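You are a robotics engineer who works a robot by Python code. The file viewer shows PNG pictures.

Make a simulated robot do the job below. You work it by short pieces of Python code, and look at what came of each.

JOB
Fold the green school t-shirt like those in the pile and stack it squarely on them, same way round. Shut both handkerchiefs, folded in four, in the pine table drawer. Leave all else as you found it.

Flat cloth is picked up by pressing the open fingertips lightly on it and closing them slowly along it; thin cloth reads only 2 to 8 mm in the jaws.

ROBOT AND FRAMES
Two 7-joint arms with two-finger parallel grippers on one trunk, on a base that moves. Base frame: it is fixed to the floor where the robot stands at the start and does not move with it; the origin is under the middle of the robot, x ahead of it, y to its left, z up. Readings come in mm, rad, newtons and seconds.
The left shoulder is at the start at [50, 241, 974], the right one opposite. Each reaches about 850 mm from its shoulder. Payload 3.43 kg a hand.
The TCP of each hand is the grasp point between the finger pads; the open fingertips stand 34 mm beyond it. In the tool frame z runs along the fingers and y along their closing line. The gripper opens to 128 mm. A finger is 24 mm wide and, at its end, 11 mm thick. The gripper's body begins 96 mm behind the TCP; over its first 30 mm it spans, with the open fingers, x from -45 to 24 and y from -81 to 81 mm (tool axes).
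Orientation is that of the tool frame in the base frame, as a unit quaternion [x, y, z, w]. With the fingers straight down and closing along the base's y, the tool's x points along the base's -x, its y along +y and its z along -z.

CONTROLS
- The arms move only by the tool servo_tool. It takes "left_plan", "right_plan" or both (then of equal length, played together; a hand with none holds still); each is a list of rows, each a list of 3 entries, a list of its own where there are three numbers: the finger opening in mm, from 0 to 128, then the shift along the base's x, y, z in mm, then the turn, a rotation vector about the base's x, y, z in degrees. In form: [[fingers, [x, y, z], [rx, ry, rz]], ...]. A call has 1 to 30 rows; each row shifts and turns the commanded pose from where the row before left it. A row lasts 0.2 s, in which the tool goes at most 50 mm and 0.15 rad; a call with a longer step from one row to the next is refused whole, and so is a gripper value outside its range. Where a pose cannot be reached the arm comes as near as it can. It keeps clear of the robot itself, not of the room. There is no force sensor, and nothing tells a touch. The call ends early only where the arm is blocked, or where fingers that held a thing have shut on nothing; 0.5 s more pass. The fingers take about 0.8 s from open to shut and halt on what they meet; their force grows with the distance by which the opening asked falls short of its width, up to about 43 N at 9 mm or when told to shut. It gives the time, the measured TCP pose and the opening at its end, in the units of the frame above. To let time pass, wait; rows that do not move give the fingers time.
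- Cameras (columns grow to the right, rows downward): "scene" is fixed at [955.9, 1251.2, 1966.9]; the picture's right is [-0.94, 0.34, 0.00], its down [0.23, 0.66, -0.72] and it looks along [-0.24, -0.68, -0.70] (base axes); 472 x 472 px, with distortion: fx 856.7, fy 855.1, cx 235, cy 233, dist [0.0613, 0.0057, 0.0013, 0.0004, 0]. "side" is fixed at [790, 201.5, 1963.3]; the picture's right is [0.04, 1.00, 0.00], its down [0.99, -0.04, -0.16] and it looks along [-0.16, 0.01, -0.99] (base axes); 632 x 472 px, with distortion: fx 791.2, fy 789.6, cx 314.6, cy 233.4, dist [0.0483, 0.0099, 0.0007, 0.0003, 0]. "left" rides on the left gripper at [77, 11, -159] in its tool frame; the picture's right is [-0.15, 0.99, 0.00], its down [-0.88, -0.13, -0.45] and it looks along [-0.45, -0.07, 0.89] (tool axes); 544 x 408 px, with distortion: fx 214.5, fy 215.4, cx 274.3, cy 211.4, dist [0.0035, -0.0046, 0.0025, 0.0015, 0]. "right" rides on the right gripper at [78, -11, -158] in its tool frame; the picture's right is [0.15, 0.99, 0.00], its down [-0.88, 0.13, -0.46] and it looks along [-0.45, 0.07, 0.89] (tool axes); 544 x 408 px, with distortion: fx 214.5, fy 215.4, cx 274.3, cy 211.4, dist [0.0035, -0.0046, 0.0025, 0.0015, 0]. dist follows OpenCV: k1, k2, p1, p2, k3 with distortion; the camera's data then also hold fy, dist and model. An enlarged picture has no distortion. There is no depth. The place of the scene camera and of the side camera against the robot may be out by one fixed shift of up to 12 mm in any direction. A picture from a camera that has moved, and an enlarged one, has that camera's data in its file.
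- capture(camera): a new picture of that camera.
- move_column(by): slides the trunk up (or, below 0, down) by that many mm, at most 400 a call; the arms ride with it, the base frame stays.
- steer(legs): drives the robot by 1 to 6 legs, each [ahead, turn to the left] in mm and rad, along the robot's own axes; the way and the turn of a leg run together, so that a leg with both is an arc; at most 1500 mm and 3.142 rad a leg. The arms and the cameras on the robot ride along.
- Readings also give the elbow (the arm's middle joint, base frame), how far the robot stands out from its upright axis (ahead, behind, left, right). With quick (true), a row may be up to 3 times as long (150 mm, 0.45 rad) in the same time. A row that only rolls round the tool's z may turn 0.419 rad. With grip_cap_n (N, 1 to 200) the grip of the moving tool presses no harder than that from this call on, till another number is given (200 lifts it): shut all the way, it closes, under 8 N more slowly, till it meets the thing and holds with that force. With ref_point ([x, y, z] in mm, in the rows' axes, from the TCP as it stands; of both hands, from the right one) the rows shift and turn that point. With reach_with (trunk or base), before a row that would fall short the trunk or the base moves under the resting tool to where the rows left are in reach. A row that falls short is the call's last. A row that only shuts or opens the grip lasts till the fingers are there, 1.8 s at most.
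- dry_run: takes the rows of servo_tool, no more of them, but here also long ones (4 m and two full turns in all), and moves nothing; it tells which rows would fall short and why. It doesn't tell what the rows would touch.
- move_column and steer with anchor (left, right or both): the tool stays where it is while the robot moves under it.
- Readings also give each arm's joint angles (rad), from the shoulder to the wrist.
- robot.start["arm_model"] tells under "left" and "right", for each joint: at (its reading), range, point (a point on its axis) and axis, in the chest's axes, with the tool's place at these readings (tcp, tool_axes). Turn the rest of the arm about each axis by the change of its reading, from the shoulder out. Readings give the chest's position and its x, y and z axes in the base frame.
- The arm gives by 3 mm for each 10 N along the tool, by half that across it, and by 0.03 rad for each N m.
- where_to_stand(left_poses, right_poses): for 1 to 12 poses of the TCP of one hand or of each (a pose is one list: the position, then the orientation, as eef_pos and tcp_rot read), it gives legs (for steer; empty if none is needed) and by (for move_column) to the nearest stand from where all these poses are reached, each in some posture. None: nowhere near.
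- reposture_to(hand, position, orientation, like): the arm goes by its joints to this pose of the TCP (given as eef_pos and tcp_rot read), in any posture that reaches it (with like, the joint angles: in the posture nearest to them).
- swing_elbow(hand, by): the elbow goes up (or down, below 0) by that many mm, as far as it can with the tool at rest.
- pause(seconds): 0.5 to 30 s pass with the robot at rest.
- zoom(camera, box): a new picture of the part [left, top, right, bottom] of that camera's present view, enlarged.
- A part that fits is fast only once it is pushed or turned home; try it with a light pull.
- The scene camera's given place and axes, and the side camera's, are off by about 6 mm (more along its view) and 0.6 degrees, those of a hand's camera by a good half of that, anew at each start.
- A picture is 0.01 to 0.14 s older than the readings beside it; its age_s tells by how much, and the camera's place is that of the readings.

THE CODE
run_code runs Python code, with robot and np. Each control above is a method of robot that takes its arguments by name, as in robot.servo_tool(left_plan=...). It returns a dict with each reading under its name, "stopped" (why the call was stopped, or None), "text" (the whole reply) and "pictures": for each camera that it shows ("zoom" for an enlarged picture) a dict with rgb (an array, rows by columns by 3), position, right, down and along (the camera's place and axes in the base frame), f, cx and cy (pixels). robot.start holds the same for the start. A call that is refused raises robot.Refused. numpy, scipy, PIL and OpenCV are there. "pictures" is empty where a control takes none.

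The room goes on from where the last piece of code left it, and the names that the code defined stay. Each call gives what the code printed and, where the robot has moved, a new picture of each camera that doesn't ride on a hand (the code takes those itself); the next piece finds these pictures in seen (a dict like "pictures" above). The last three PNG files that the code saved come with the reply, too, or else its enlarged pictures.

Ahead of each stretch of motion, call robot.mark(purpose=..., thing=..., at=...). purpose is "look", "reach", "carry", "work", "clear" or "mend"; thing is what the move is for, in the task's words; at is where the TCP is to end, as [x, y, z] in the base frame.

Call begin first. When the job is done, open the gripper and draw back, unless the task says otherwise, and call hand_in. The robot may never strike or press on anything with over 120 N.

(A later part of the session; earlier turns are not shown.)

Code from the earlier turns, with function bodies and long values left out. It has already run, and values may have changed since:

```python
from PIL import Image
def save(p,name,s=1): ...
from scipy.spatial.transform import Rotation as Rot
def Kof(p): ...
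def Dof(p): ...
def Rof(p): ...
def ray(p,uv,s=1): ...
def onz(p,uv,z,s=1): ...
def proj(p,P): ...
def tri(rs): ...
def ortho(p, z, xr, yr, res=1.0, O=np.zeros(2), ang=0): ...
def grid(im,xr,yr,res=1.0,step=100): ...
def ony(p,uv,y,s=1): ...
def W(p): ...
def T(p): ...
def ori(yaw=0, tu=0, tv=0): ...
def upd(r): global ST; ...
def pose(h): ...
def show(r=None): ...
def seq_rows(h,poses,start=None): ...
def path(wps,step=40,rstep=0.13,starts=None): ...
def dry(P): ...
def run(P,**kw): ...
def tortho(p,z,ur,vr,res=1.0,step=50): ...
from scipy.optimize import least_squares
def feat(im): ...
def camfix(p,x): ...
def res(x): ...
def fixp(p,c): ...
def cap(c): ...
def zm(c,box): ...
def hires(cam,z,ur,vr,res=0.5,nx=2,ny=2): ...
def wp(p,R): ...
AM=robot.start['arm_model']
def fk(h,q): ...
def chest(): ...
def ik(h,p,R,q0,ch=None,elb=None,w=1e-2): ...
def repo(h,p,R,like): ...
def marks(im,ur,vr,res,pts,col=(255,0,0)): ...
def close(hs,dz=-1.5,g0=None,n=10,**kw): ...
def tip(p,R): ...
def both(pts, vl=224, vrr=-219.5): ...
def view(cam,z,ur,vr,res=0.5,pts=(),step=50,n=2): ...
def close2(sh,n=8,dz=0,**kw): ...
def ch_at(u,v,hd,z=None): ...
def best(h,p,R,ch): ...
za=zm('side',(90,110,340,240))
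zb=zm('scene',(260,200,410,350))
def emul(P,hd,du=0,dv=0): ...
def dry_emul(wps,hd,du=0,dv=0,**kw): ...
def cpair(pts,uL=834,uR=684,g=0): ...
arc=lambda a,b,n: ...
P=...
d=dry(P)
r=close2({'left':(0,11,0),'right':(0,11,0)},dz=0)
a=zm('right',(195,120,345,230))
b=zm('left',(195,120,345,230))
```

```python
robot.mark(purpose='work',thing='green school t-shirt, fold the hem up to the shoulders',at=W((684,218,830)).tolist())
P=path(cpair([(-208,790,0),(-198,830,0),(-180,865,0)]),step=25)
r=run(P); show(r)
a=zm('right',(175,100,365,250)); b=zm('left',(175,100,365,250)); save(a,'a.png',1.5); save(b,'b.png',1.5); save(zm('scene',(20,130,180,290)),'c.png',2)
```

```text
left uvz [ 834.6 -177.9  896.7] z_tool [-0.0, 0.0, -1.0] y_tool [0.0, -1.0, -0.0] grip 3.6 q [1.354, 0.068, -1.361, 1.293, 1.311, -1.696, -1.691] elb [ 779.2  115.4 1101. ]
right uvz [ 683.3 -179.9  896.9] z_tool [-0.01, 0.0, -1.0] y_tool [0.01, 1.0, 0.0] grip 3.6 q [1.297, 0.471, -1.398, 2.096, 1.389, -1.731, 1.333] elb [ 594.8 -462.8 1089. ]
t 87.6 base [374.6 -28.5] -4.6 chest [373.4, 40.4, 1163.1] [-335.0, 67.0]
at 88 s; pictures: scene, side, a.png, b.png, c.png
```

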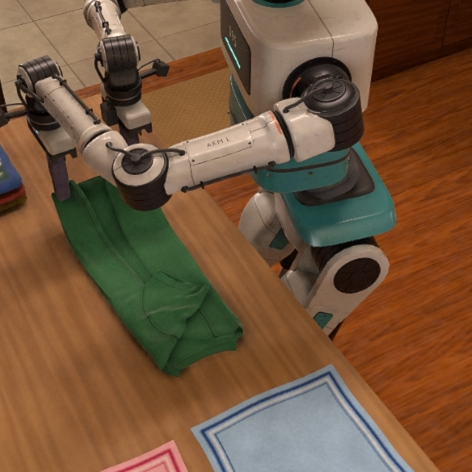

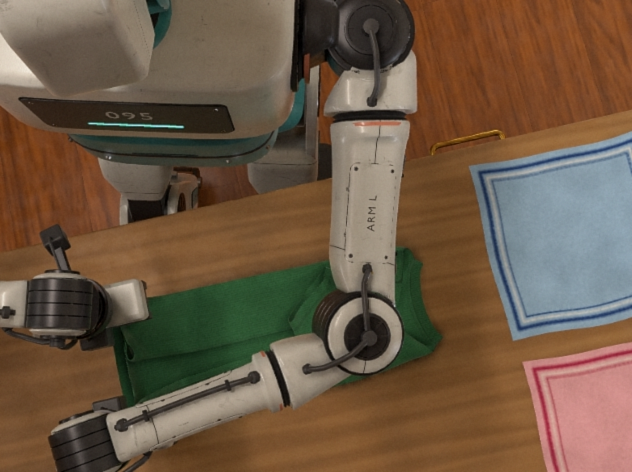

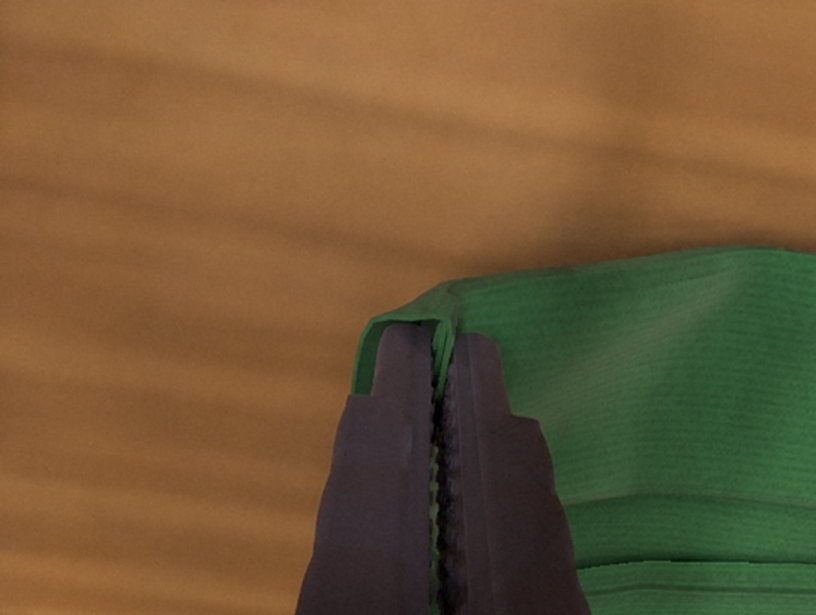

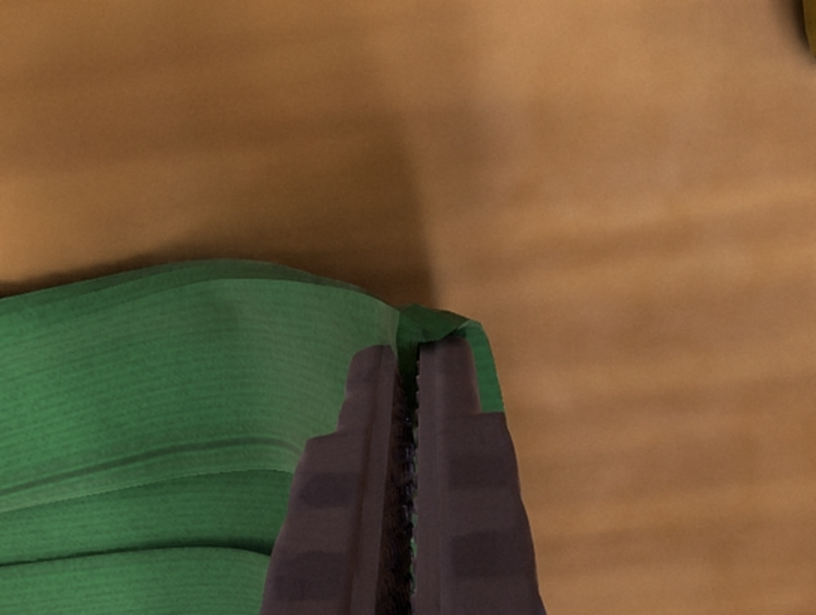

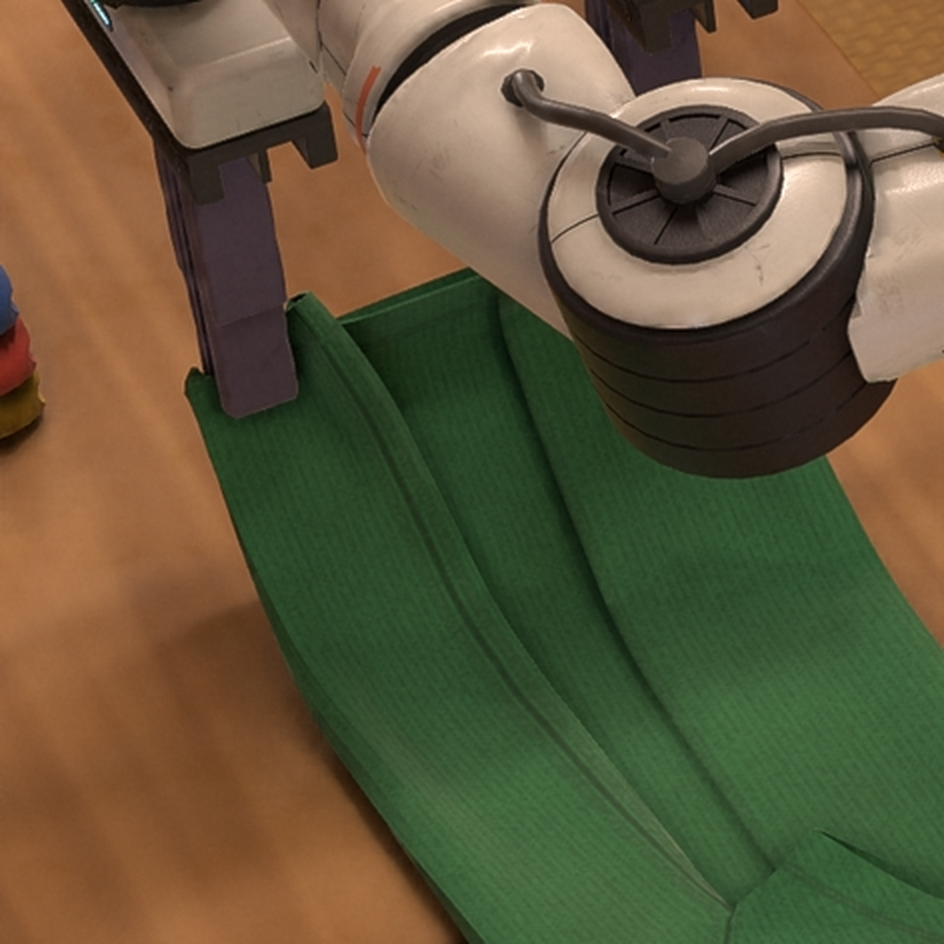

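```python
P=path(cpair([(-140,915,0),(-80,952,0),(0,968,0)]),step=30); d=dry(P)
if 'every row' in d['text']:
    r=run(P); show(r)
    if not r.get('stopped'):
        r=upd(robot.steer(legs=[[0,float(np.radians(35))]],anchor='both')); show(r)
        save(zm('scene',(20,130,280,390)),'c.png',2)
```

```text
9 rows: every row is in reach
left uvz [ 833.8   -1.  1001.5] z_tool [0.0, 0.0, -1.0] y_tool [0.0, -1.0, -0.0] grip 3.6 q [1.607, 0.637, -1.377, 1.824, 1.653, -1.773, -1.682] elb [ 780.1  288.2 1176. ]
right uvz [ 684.6    0.2 1001.6] z_tool [-0.0, -0.0, -1.0] y_tool [-0.0, 1.0, -0.0] grip 3.6 q [1.679, -0.119, -1.417, 1.709, 1.698, -1.696, 1.58] elb [ 667.6 -297.2 1198. ]
t 90.2 base [374.6 -28.5] -4.6 chest [373.6, 40.2, 1162.3] [-335.0, 67.0]
left uvz [ 833.8   -4.2 1001.2] z_tool [0.0, 0.0, -1.0] y_tool [-0.01, -1.0, -0.0] grip 3.6 q [1.646, -0.237, -1.407, 1.077, 1.56, -1.731, -2.173] elb [ 650.5  229.5 1188. ]
right uvz [ 684.3   -1.8 1001.1] z_tool [-0.0, 0.0, -1.0] y_tool [0.0, 1.0, 0.0] grip 3.6 q [1.644, 0.513, -1.365, 2.224, 1.772, -1.721, 2.079] elb [ 810.6 -271.3 1188. ]
t 95.9 base [374.9 -29.1] 29.7 chest [373.4, 40.5, 1163.0] [-334.0, 67.0]
at 96 s; pictures: scene, side, c.png
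```

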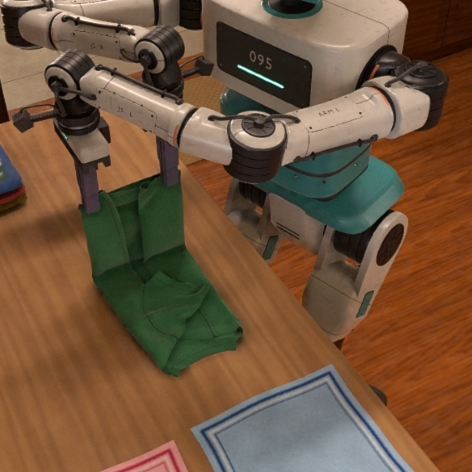

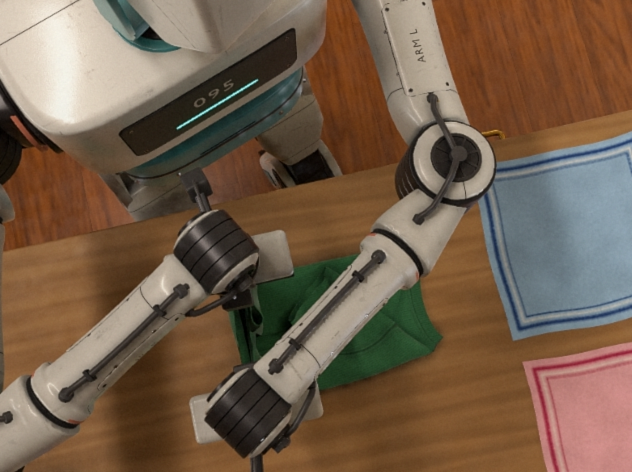

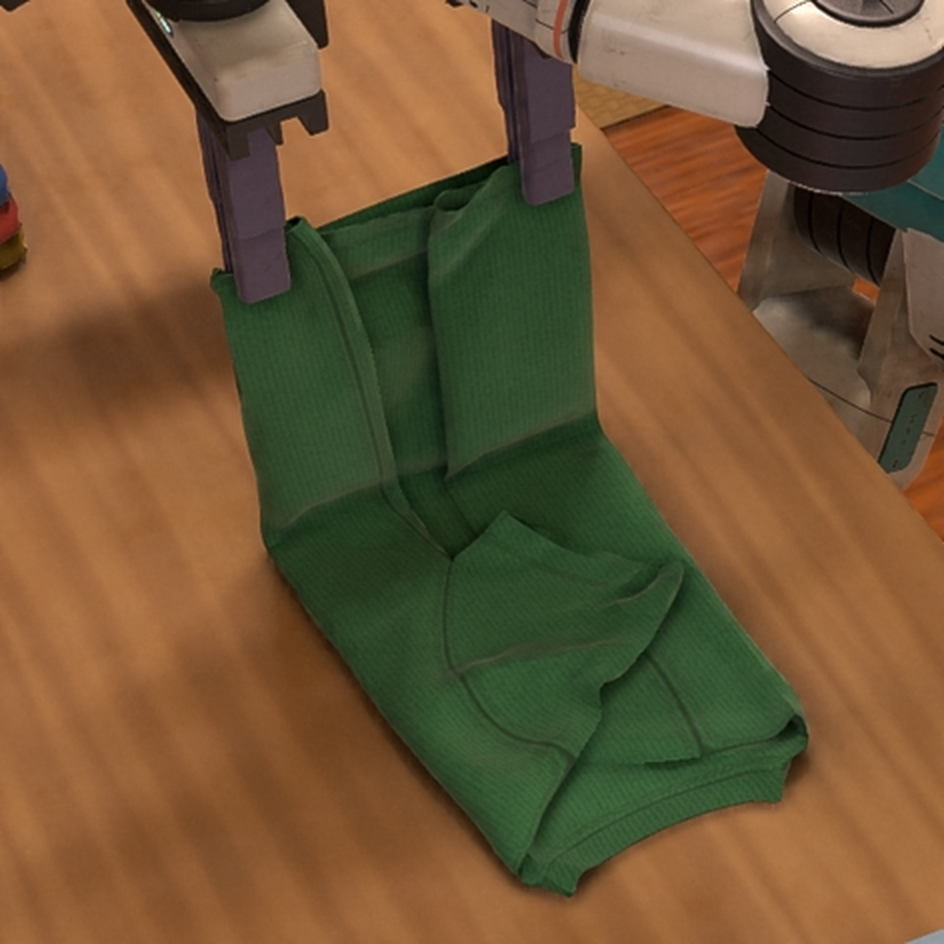

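```python
def cpair2(pts,g=0):
    return {'left':[(tip((834+du,v,z),ori(-180,0)),ori(-180,0),g) for v,z,du in pts],'right':[(tip((684+du,v,z),ori(0,0)),ori(0,0),g) for v,z,du in pts]}
P=path(cpair2([(60,960,-2),(115,932,-4),(160,888,-6),(190,842,-8),(206,803,-8)]),step=25); d=dry(P)
if 'every row' in d['text']:
    r=run(P); show(r)
    u2=(620,900);v2=(-60,300)
    Image.fromarray(np.hstack([view('side',790,u2,v2),view('scene',790,u2,v2)])).save('a.png')
    a=zm('right',(135,90,405,250)); b=zm('left',(135,90,405,250)); Image.fromarray(np.vstack([a['rgb'],b['rgb']])).resize((1088,int(2*(a['rgb'].shape[0]+b['rgb'].shape[0])))).save('b.png'); save(zm('scene',(90,230,270,410)),'c.png',2)
```

```text
14 rows: every row is in reach
left uvz [826.6 206.  836.9] z_tool [0.01, -0.0, -1.0] y_tool [0.0, -1.0, 0.0] grip 3.6 q [1.344, 0.326, -1.529, 1.395, 1.363, -1.499, -2.414] elb [ 589.4  390.9 1097. ]
right uvz [676.5 205.7 836.7] z_tool [-0.0, 0.0, -1.0] y_tool [0.0, 1.0, 0.0] grip 3.6 q [1.396, -0.133, -1.684, 1.442, 1.412, -1.461, 1.937] elb [ 764.   -79.9 1109. ]
t 99.3 base [374.9 -29.1] 29.7 chest [373.2, 40.5, 1163.5] [-334.0, 67.0]
at 99 s; pictures: scene, side, a.png, b.png, c.png
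```

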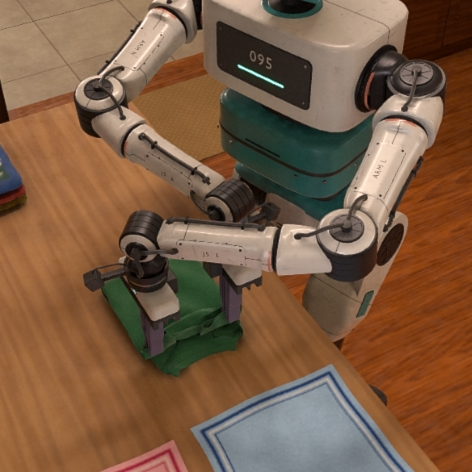

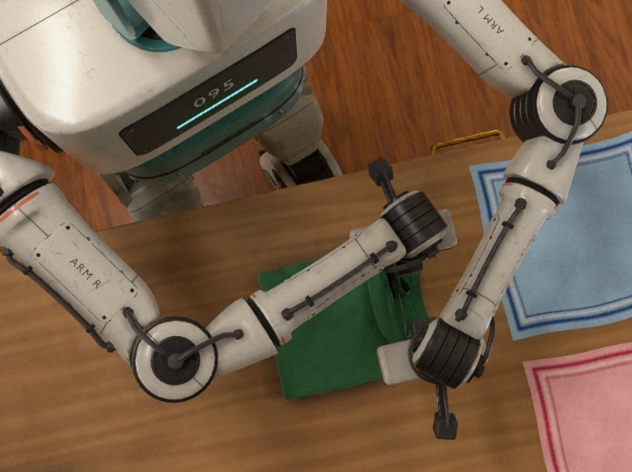

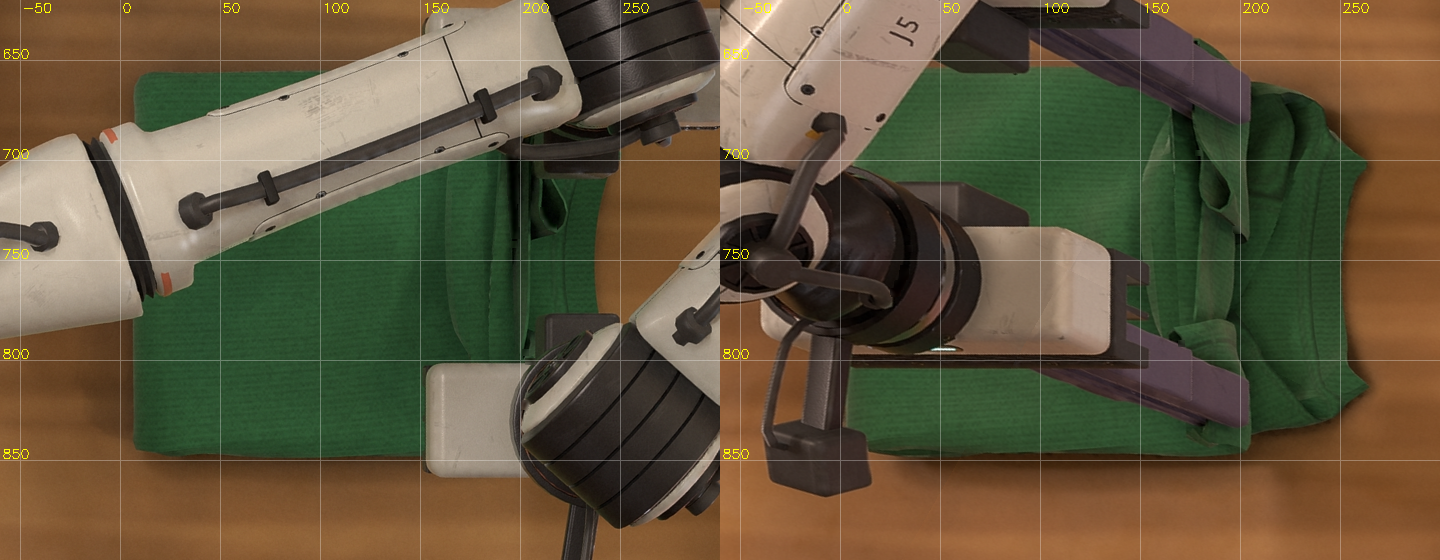

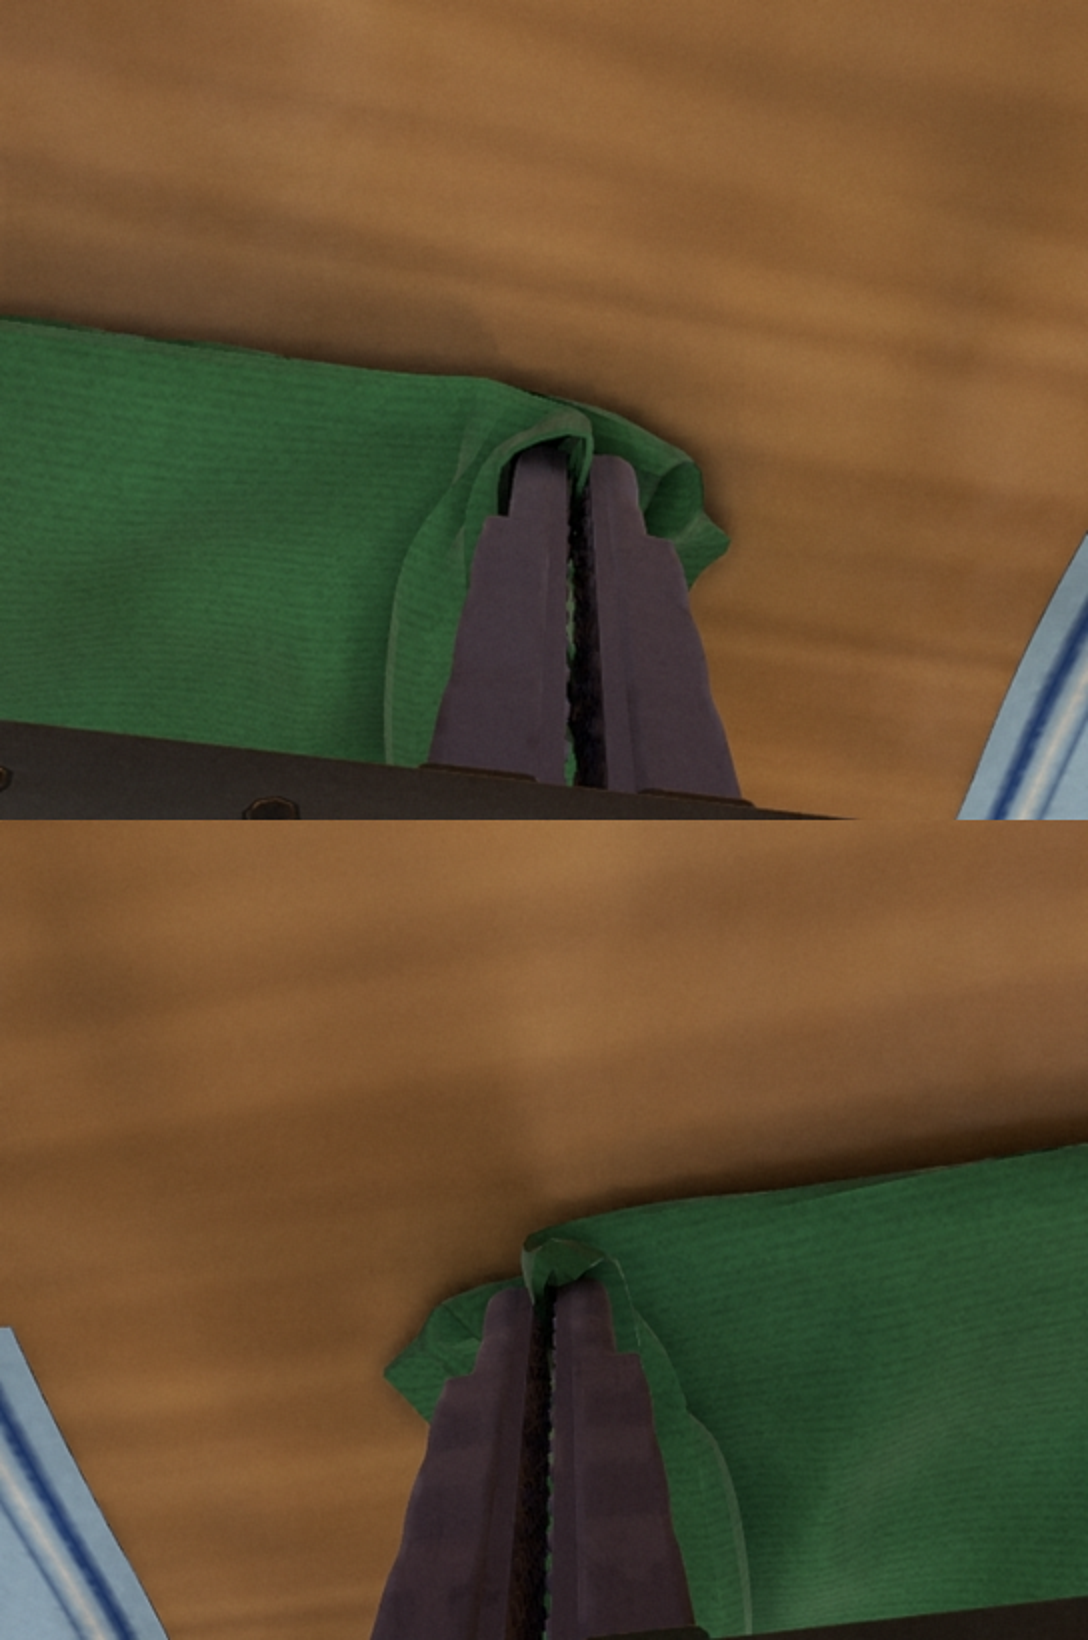

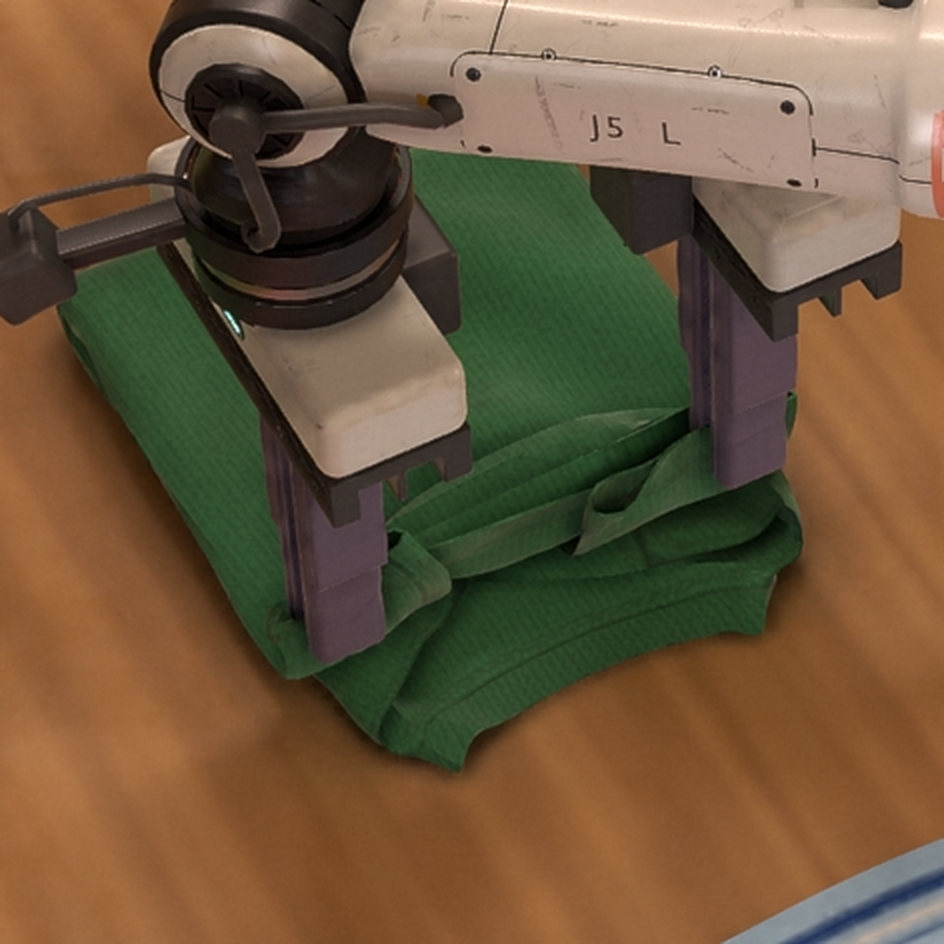

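```python
def cp3(pts):
    return {'left':[(tip((826,v,z),ori(-180,0)),ori(-180,0),g,s) for v,z,g,s in pts],'right':[(tip((677,v,z),ori(0,0)),ori(0,0),g,s) for v,z,g,s in pts]}
P=path(cp3([(206,807,20,2),(205,811,54,2),(206,798,54,7),(262,795,50,11),(255,850,40,25)])); d=dry(P)
robot.mark(purpose='clear',thing='green school t-shirt, hem',at=W((677,255,884)).tolist())
if 'every row' in d['text']:
    r=run(P); show(r)
    save(zm('scene',(90,230,270,410)),'c.png',2)
    a=zm('right',(85,60,385,250)); b=zm('left',(170,60,470,250)); Image.fromarray(np.vstack([a['rgb'],b['rgb']])).resize((1088,int(2*(a['rgb'].shape[0]+b['rgb'].shape[0])))).save('b.png')
```

```text
17 rows: right hand would fall short: row 14 (row 14: the arm would meet the robot's body; short by 6.0 mm and 0.0 rad; no clear posture reaches the last pose from here; it does with the base 100.0 mm ahead and 0.0 to the left; it does with the tool turned by [0.262, 0.052, 0.0] rad about the base axes; with reach_with the robot looks for a place from which the rows are in reach)
at 99 s; pictures: scene, side
```

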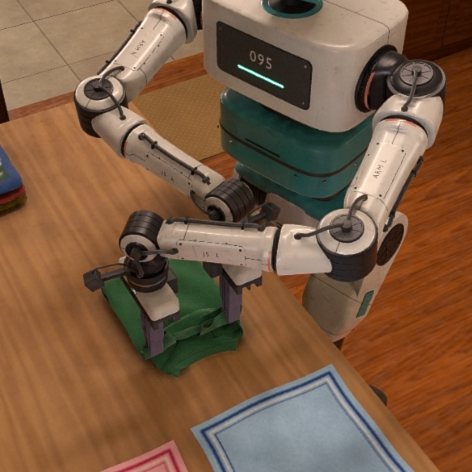

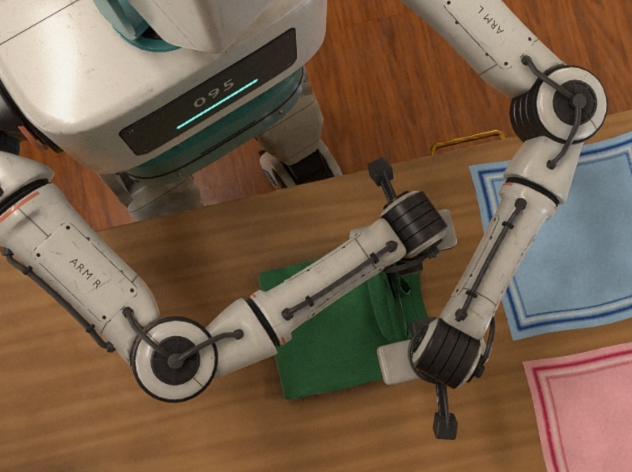

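```python
P=path(cp3([(206,807,20,2),(205,811,54,2),(206,798,54,7),(249,795,26,9),(245,850,40,25)])); d=dry(P)
robot.mark(purpose='clear',thing='green school t-shirt, hem',at=W((677,245,884)).tolist())
if 'every row' in d['text']:
    r=run(P); show(r)
    save(zm('scene',(90,230,270,410)),'c.png',2)
    a=zm('right',(85,60,385,250)); b=zm('left',(170,60,470,250)); Image.fromarray(np.vstack([a['rgb'],b['rgb']])).resize((1088,int(2*(a['rgb'].shape[0]+b['rgb'].shape[0])))).save('b.png')
```

```text
16 rows: every row is in reach
left uvz [825.7 245.4 884.3] z_tool [0.0, 0.0, -1.0] y_tool [-0.0, -1.0, 0.0] grip 40.2 q [1.429, 0.415, -1.494, 1.426, 1.44, -1.571, -2.48] elb [ 577.4  414.4 1123. ]
right uvz [677.4 244.8 884.8] z_tool [0.0, -0.0, -1.0] y_tool [-0.0, 1.0, -0.0] grip 39.6 q [1.475, -0.257, -1.606, 1.269, 1.484, -1.538, 1.866] elb [ 746.7  -47.3 1134. ]
t 103.0 base [374.9 -29.1] 29.7 chest [373.3, 40.5, 1162.5] [-334.0, 67.0]
at 103 s; pictures: scene, side, c.png, b.png
```

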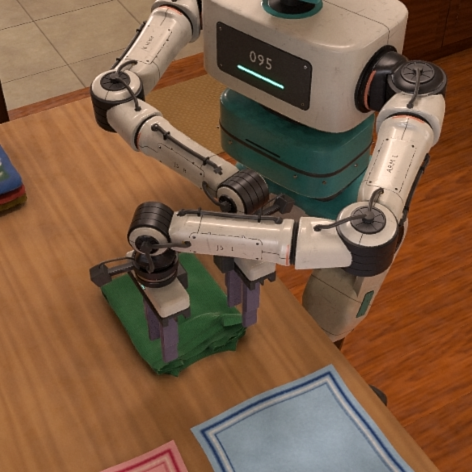

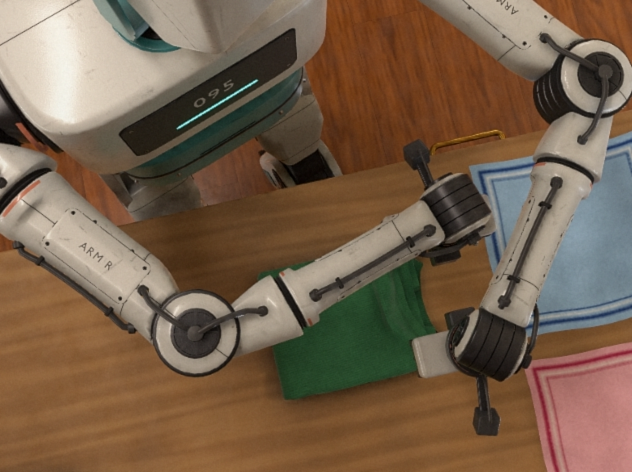

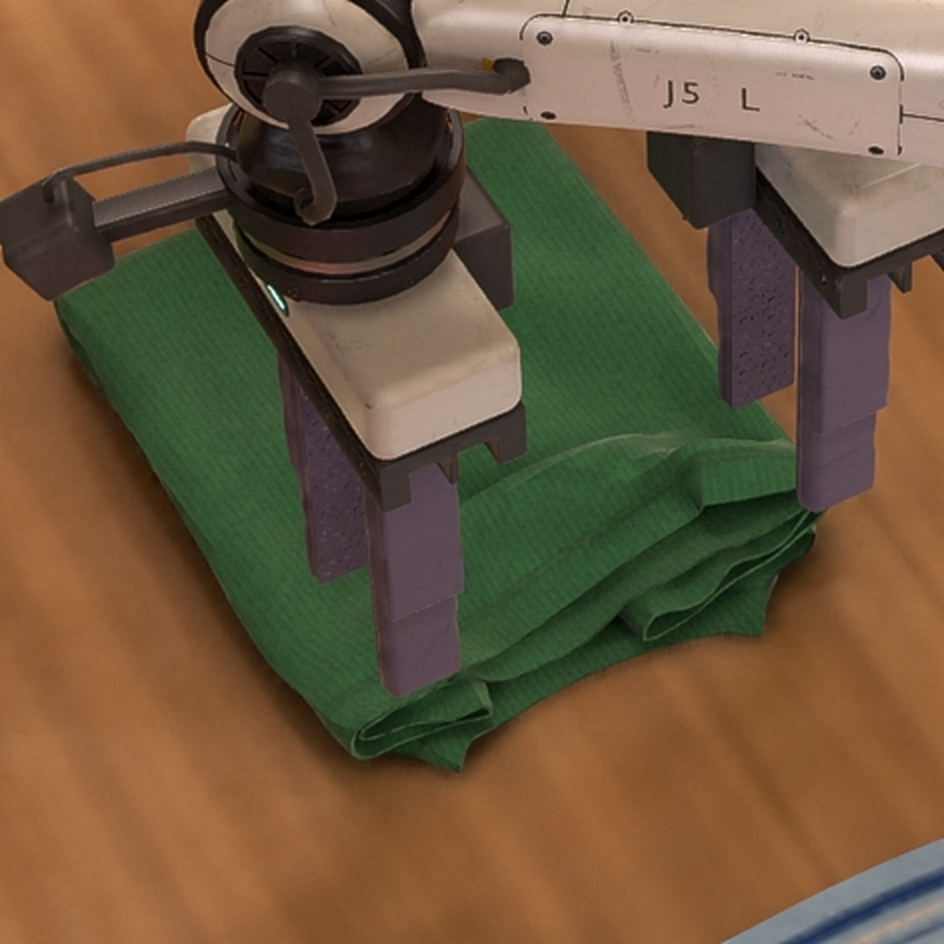

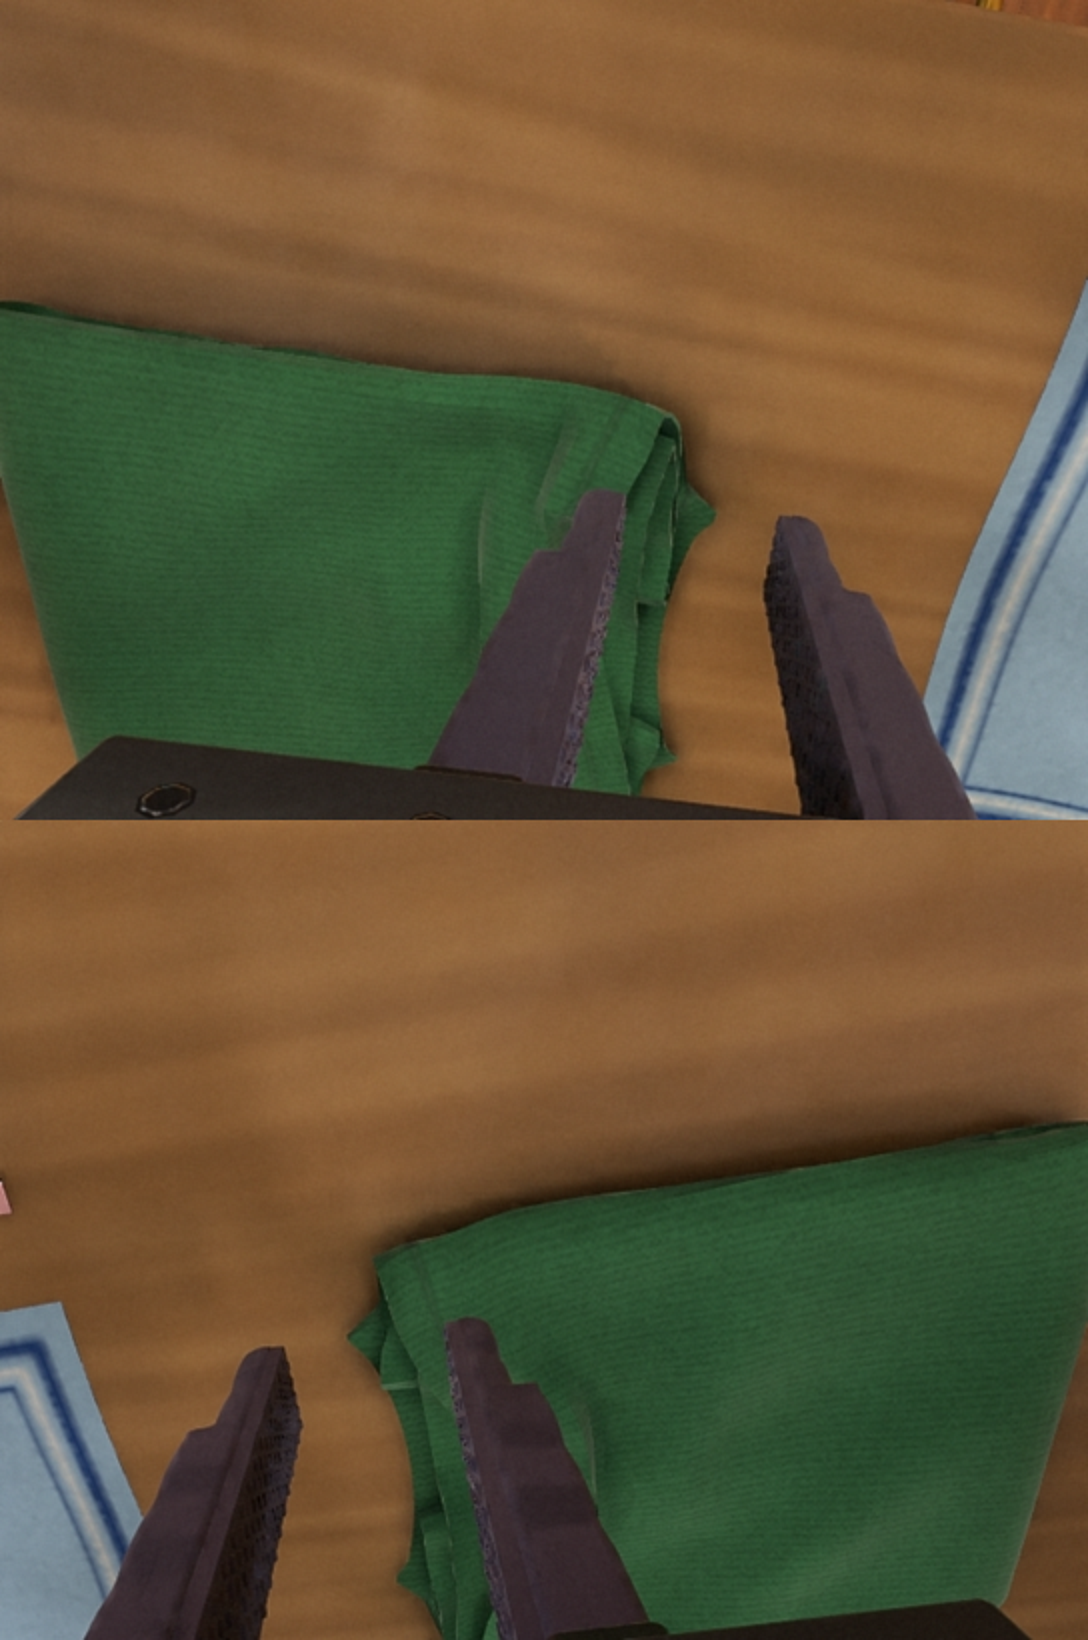

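```python
def feas(h,p,R,ch,q0):
    c,A=ch; pc=A.T@(W(p)-c); Rc=A.T@R.as_matrix(); rg=np.array(AM[h]['range']).copy()
    rg[1,0]=-0.2; rg[3]=[0.5,2.38]; rg[5]=[-1.93,1.93]; rg[6]=[-2.9,2.9]
    def f(q):
        t,M,pp=fk(h,q); return np.concatenate([(t-pc),Rot.from_matrix(M@Rc.T).as_rotvec()*200,(q-q0)*0.1])
    s=least_squares(f,np.clip(q0,rg[:,0]+.01,rg[:,1]-.01),bounds=(rg[:,0],rg[:,1]),max_nfev=25)
    return np.linalg.norm(s.fun[:6]),s.x
qL=np.array([1.5,0.1,-1.4,1.0,1.3,-1.5,-2.0]); qR=np.array([1.4,0.1,-1.4,1.3,1.2,-1.5,1.0])
import time; t0=time.time()
for (u,v,hd) in [(430,-300,0),(415,-300,-10),(400,-300,-20),(415,-250,-10),(400,-250,-20),(380,-200,-30),(400,-200,-20),(380,-150,-30)]:
    ch=ch_at(u,v,hd,1200); s=''
    for lam in (10,20,30):
        e=[]
        for vv,z in [(-520,1085),(-285,860)]:
            e.append(feas('left',tip((1042,vv,z),ori(-180,lam)),ori(-180,lam),ch,qL)[0]); e.append(feas('right',tip((892,vv,z),ori(0,lam)),ori(0,lam),ch,qR)[0])
        s+=f' | {lam}: '+' '.join(f'{x:3.0f}' for x in e)
    print((u,v,hd),s)
print(time.time()-t0)
```

```text
(430, -300, 0)  | 10:  96   0   0   0 | 20:  81   0   0   0 | 30:  69   0   0   0
(415, -300, -10)  | 10:  60   0   0   0 | 20:  43   0   0   0 | 30:  30   0   0   0
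(400, -300, -20)  | 10:  33   0   0  22 | 20:  10   0   0   8 | 30:   0   0   0   0
(415, -250, -10)  | 10:  87   0   0   0 | 20:  72   0   0   0 | 30:  60   0   0   0
(400, -250, -20)  | 10:  55   0   0   0 | 20:  36   0   0   0 | 30:  22   0   0   0
(380, -200, -30)  | 10:  60   0   0  23 | 20:  39   0   0   2 | 30:  20   0   0   0
(400, -200, -20)  | 10:  80   0   0   0 | 20:  64   0   0   0 | 30:  52   0   0   0
(380, -150, -30)  | 10:  84   0   0   2 | 20:  65   0   0   0 | 30:  47   0   0   0
2.3235347270965576
at 103 s; pictures: none, as the robot has not moved
```

```python
for (u,v,hd) in [(430,-300,0),(415,-300,-10),(420,-270,-10),(410,-270,-15),(415,-250,-10),(400,-250,-20),(400,-200,-20),(410,-220,-15)]:
    ch=ch_at(u,v,hd,1200); s=''
    for lam in (12,20,28):
        e=[]
        for vv,z,tv in [(-525,1085,-30),(-420,990,-18),(-320,870,-8),(-275,860,0)]:
            e.append(feas('left',tip((1042,vv,z),ori(-180,lam,tv)),ori(-180,lam,tv),ch,qL)[0]); e.append(feas('right',tip((892,vv,z),ori(0,lam,tv)),ori(0,lam,tv),ch,qR)[0])
        s+=f' | {lam}: '+' '.join(f'{x:2.0f}' for x in e)
    print((u,v,hd),s)
```

```text
(430, -300, 0)  | 12: 23  0  0  0  0  0  0  0 | 20:  9  0  0  0  0  0  0  0 | 28:  0  0  0  0  0  0  0  0
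(415, -300, -10)  | 12:  0  0  0  0  0  0  0  0 | 20:  0  0  0  0  0  0  0  0 | 28:  0  0  0  0  0  0  0  0
(420, -270, -10)  | 12:  1  0  0  0  0  0  0  0 | 20:  0  0  0  0  0  0  0  0 | 28:  0  0  0  0  0  0  0  0
(410, -270, -15)  | 12:  0  0  0  0  0  0  0  0 | 20:  0  0  0  0  0  0  0  0 | 28:  0  0  0  0  0  0  0  0
(415, -250, -10)  | 12: 13  0  0  0  0  0  0  0 | 20:  0  0  0  0  0  0  0  0 | 28:  0  0  0  0  0  0  0  0
(400, -250, -20)  | 12:  0  0  0  0  0  0  0  0 | 20:  0  0  0  0  0  0  0  0 | 28:  0  0  0  0  0  0  0  0
(400, -200, -20)  | 12: 12  0  0  0  0  0  0  0 | 20:  0  0  0  0  0  0  0  0 | 28:  0  0  0  0  0  0  0  0
(410, -220, -15)  | 12: 13  0  0  0  0  0  0  0 | 20:  0  0  0  0  0  0  0  0 | 28:  0  0  0  0  0  0  0  0
at 103 s; pictures: none, as the robot has not moved
```

```python
def dp(pts,uL=827,uR=677):
    # (v,z,tu,tv,grip,step[,du])
    out={'left':[],'right':[]}
    for t in pts:
        v,z,tu,tv,g,s=t[:6]; du=t[6] if len(t)>6 else 0
        out['left'].append((tip((uL+du,v,z),ori(-180,tu,tv)),ori(-180,tu,tv),g,s)); out['right'].append((tip((uR+du,v,z),ori(0,tu,tv)),ori(0,tu,tv),g,s))
    return out
P=path(dp([(60,850,0,3,40,40),(20,815,0,5,40,25),(19,790,0,5,40,13),(19,773.5,0,5,40,6)])); d=dry(P)
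robot.mark(purpose='reach',thing='folded green t-shirt, folded end',at=W((677,16,807)).tolist())
if 'every row' in d['text']:
    r=run(P); show(r)
    a=zm('right',(175,100,365,240)); b=zm('left',(175,100,365,240)); save(a,'a.png',1.5); save(b,'b.png',1.5); save(zm('scene',(80,220,260,400)),'c.png',2)
```

```text
13 rows: every row is in reach
left uvz [827.5  15.6 809.8] z_tool [-0.0, 0.09, -1.0] y_tool [0.0, -1.0, -0.09] grip 40.4 q [1.316, -0.241, -1.635, 1.037, 1.307, -1.522, -2.176] elb [ 641.6  224.9 1087. ]
right uvz [677.1  17.2 809.7] z_tool [0.0, 0.09, -1.0] y_tool [-0.0, 1.0, 0.09] grip 39.6 q [1.328, 0.513, -1.778, 2.194, 1.159, -1.356, 2.077] elb [ 803. -274. 1091.]
t 105.9 base [374.9 -29.1] 29.7 chest [372.7, 40.3, 1162.8] [-334.0, 67.0]
at 106 s; pictures: scene, side, a.png, b.png, c.png
```

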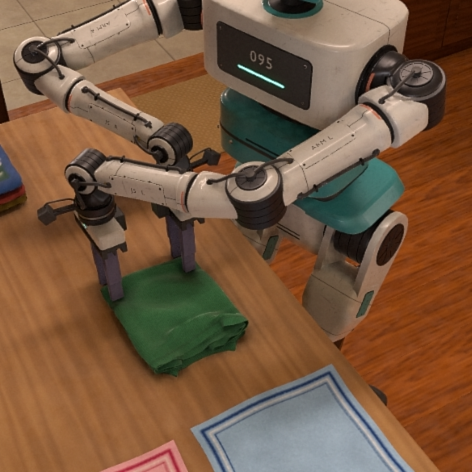

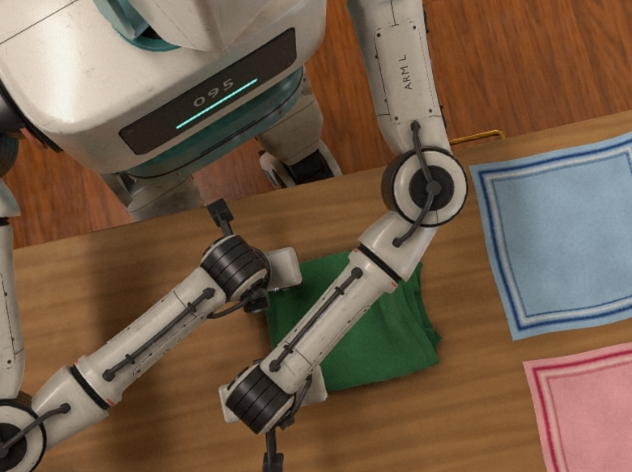

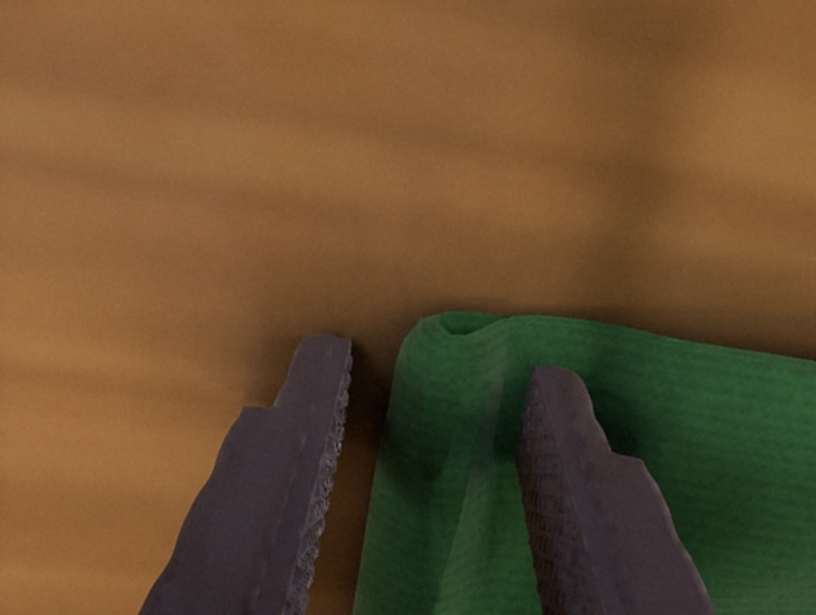

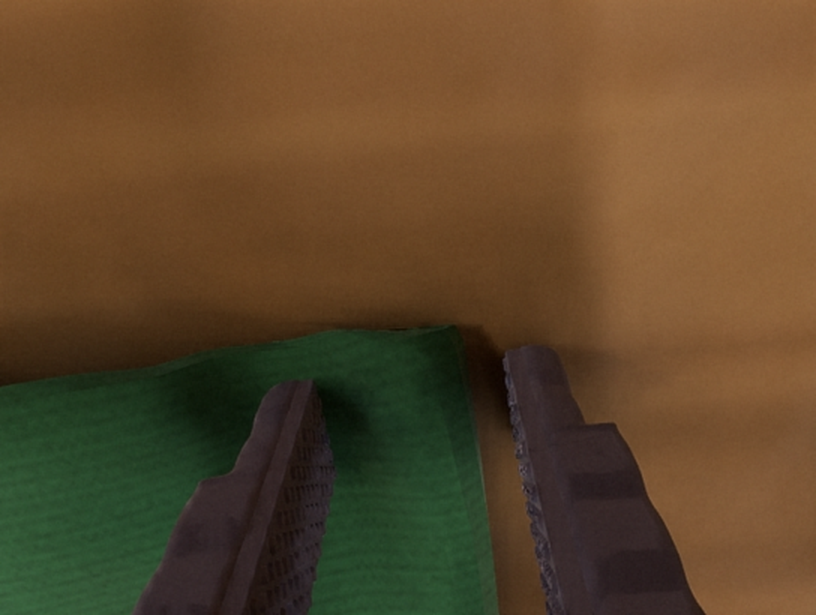

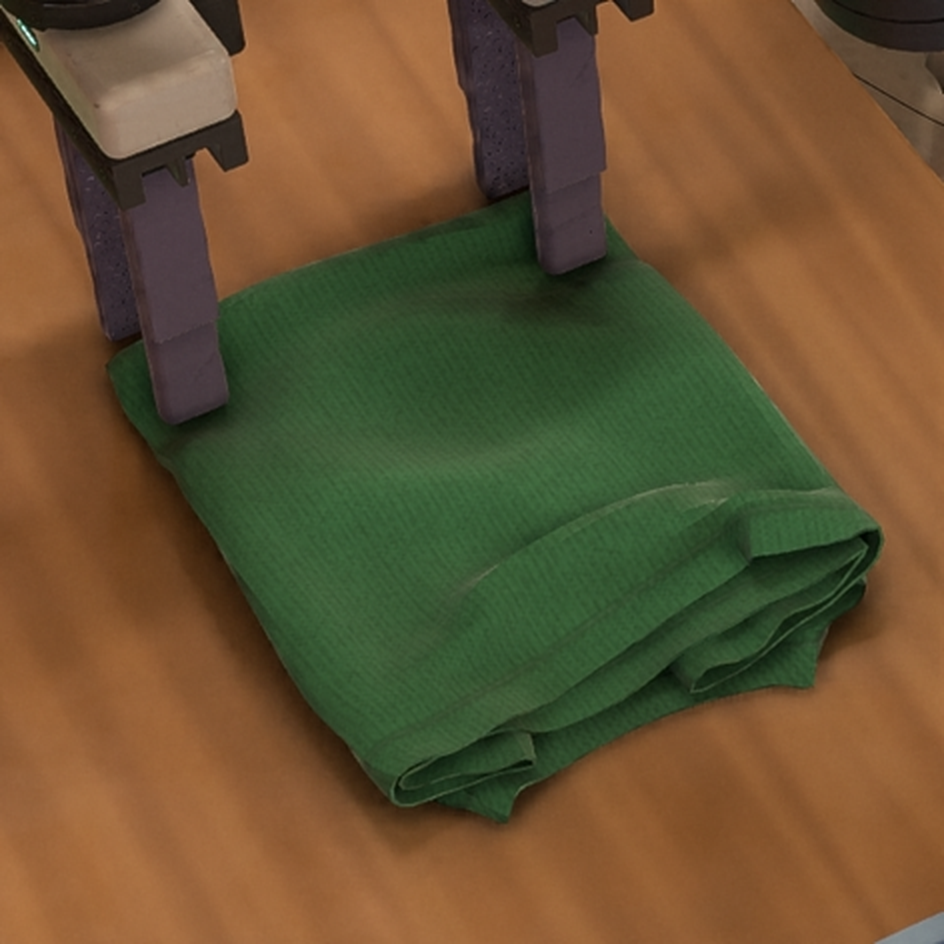

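```python
robot.mark(purpose='reach',thing='folded green t-shirt, grip the folded end',at=W((677,30,809)).tolist())
r=close2({'left':(0,13,1),'right':(0,13,1)},n=10); show(r)
a=zm('right',(175,100,365,240)); b=zm('left',(175,100,365,240)); save(a,'a.png',1.5); save(b,'b.png',1.5); save(zm('scene',(80,220,260,400)),'c.png',2)
```

```text
left uvz [827.8  26.6 811.5] z_tool [-0.01, 0.09, -1.0] y_tool [0.0, -1.0, -0.09] grip 8.0 q [1.319, -0.202, -1.628, 1.07, 1.311, -1.524, -2.187] elb [ 641.7  237.1 1087. ]
right uvz [677.6  29.4 810.8] z_tool [0.01, 0.09, -1.0] y_tool [0.0, 1.0, 0.09] grip 7.4 q [1.326, 0.471, -1.765, 2.161, 1.168, -1.367, 2.084] elb [ 803.3 -260.8 1090. ]
t 108.4 base [374.9 -29.1] 29.7 chest [372.6, 39.9, 1162.5] [-334.0, 67.0]
at 108 s; pictures: scene, side, a.png, b.png, c.png
```

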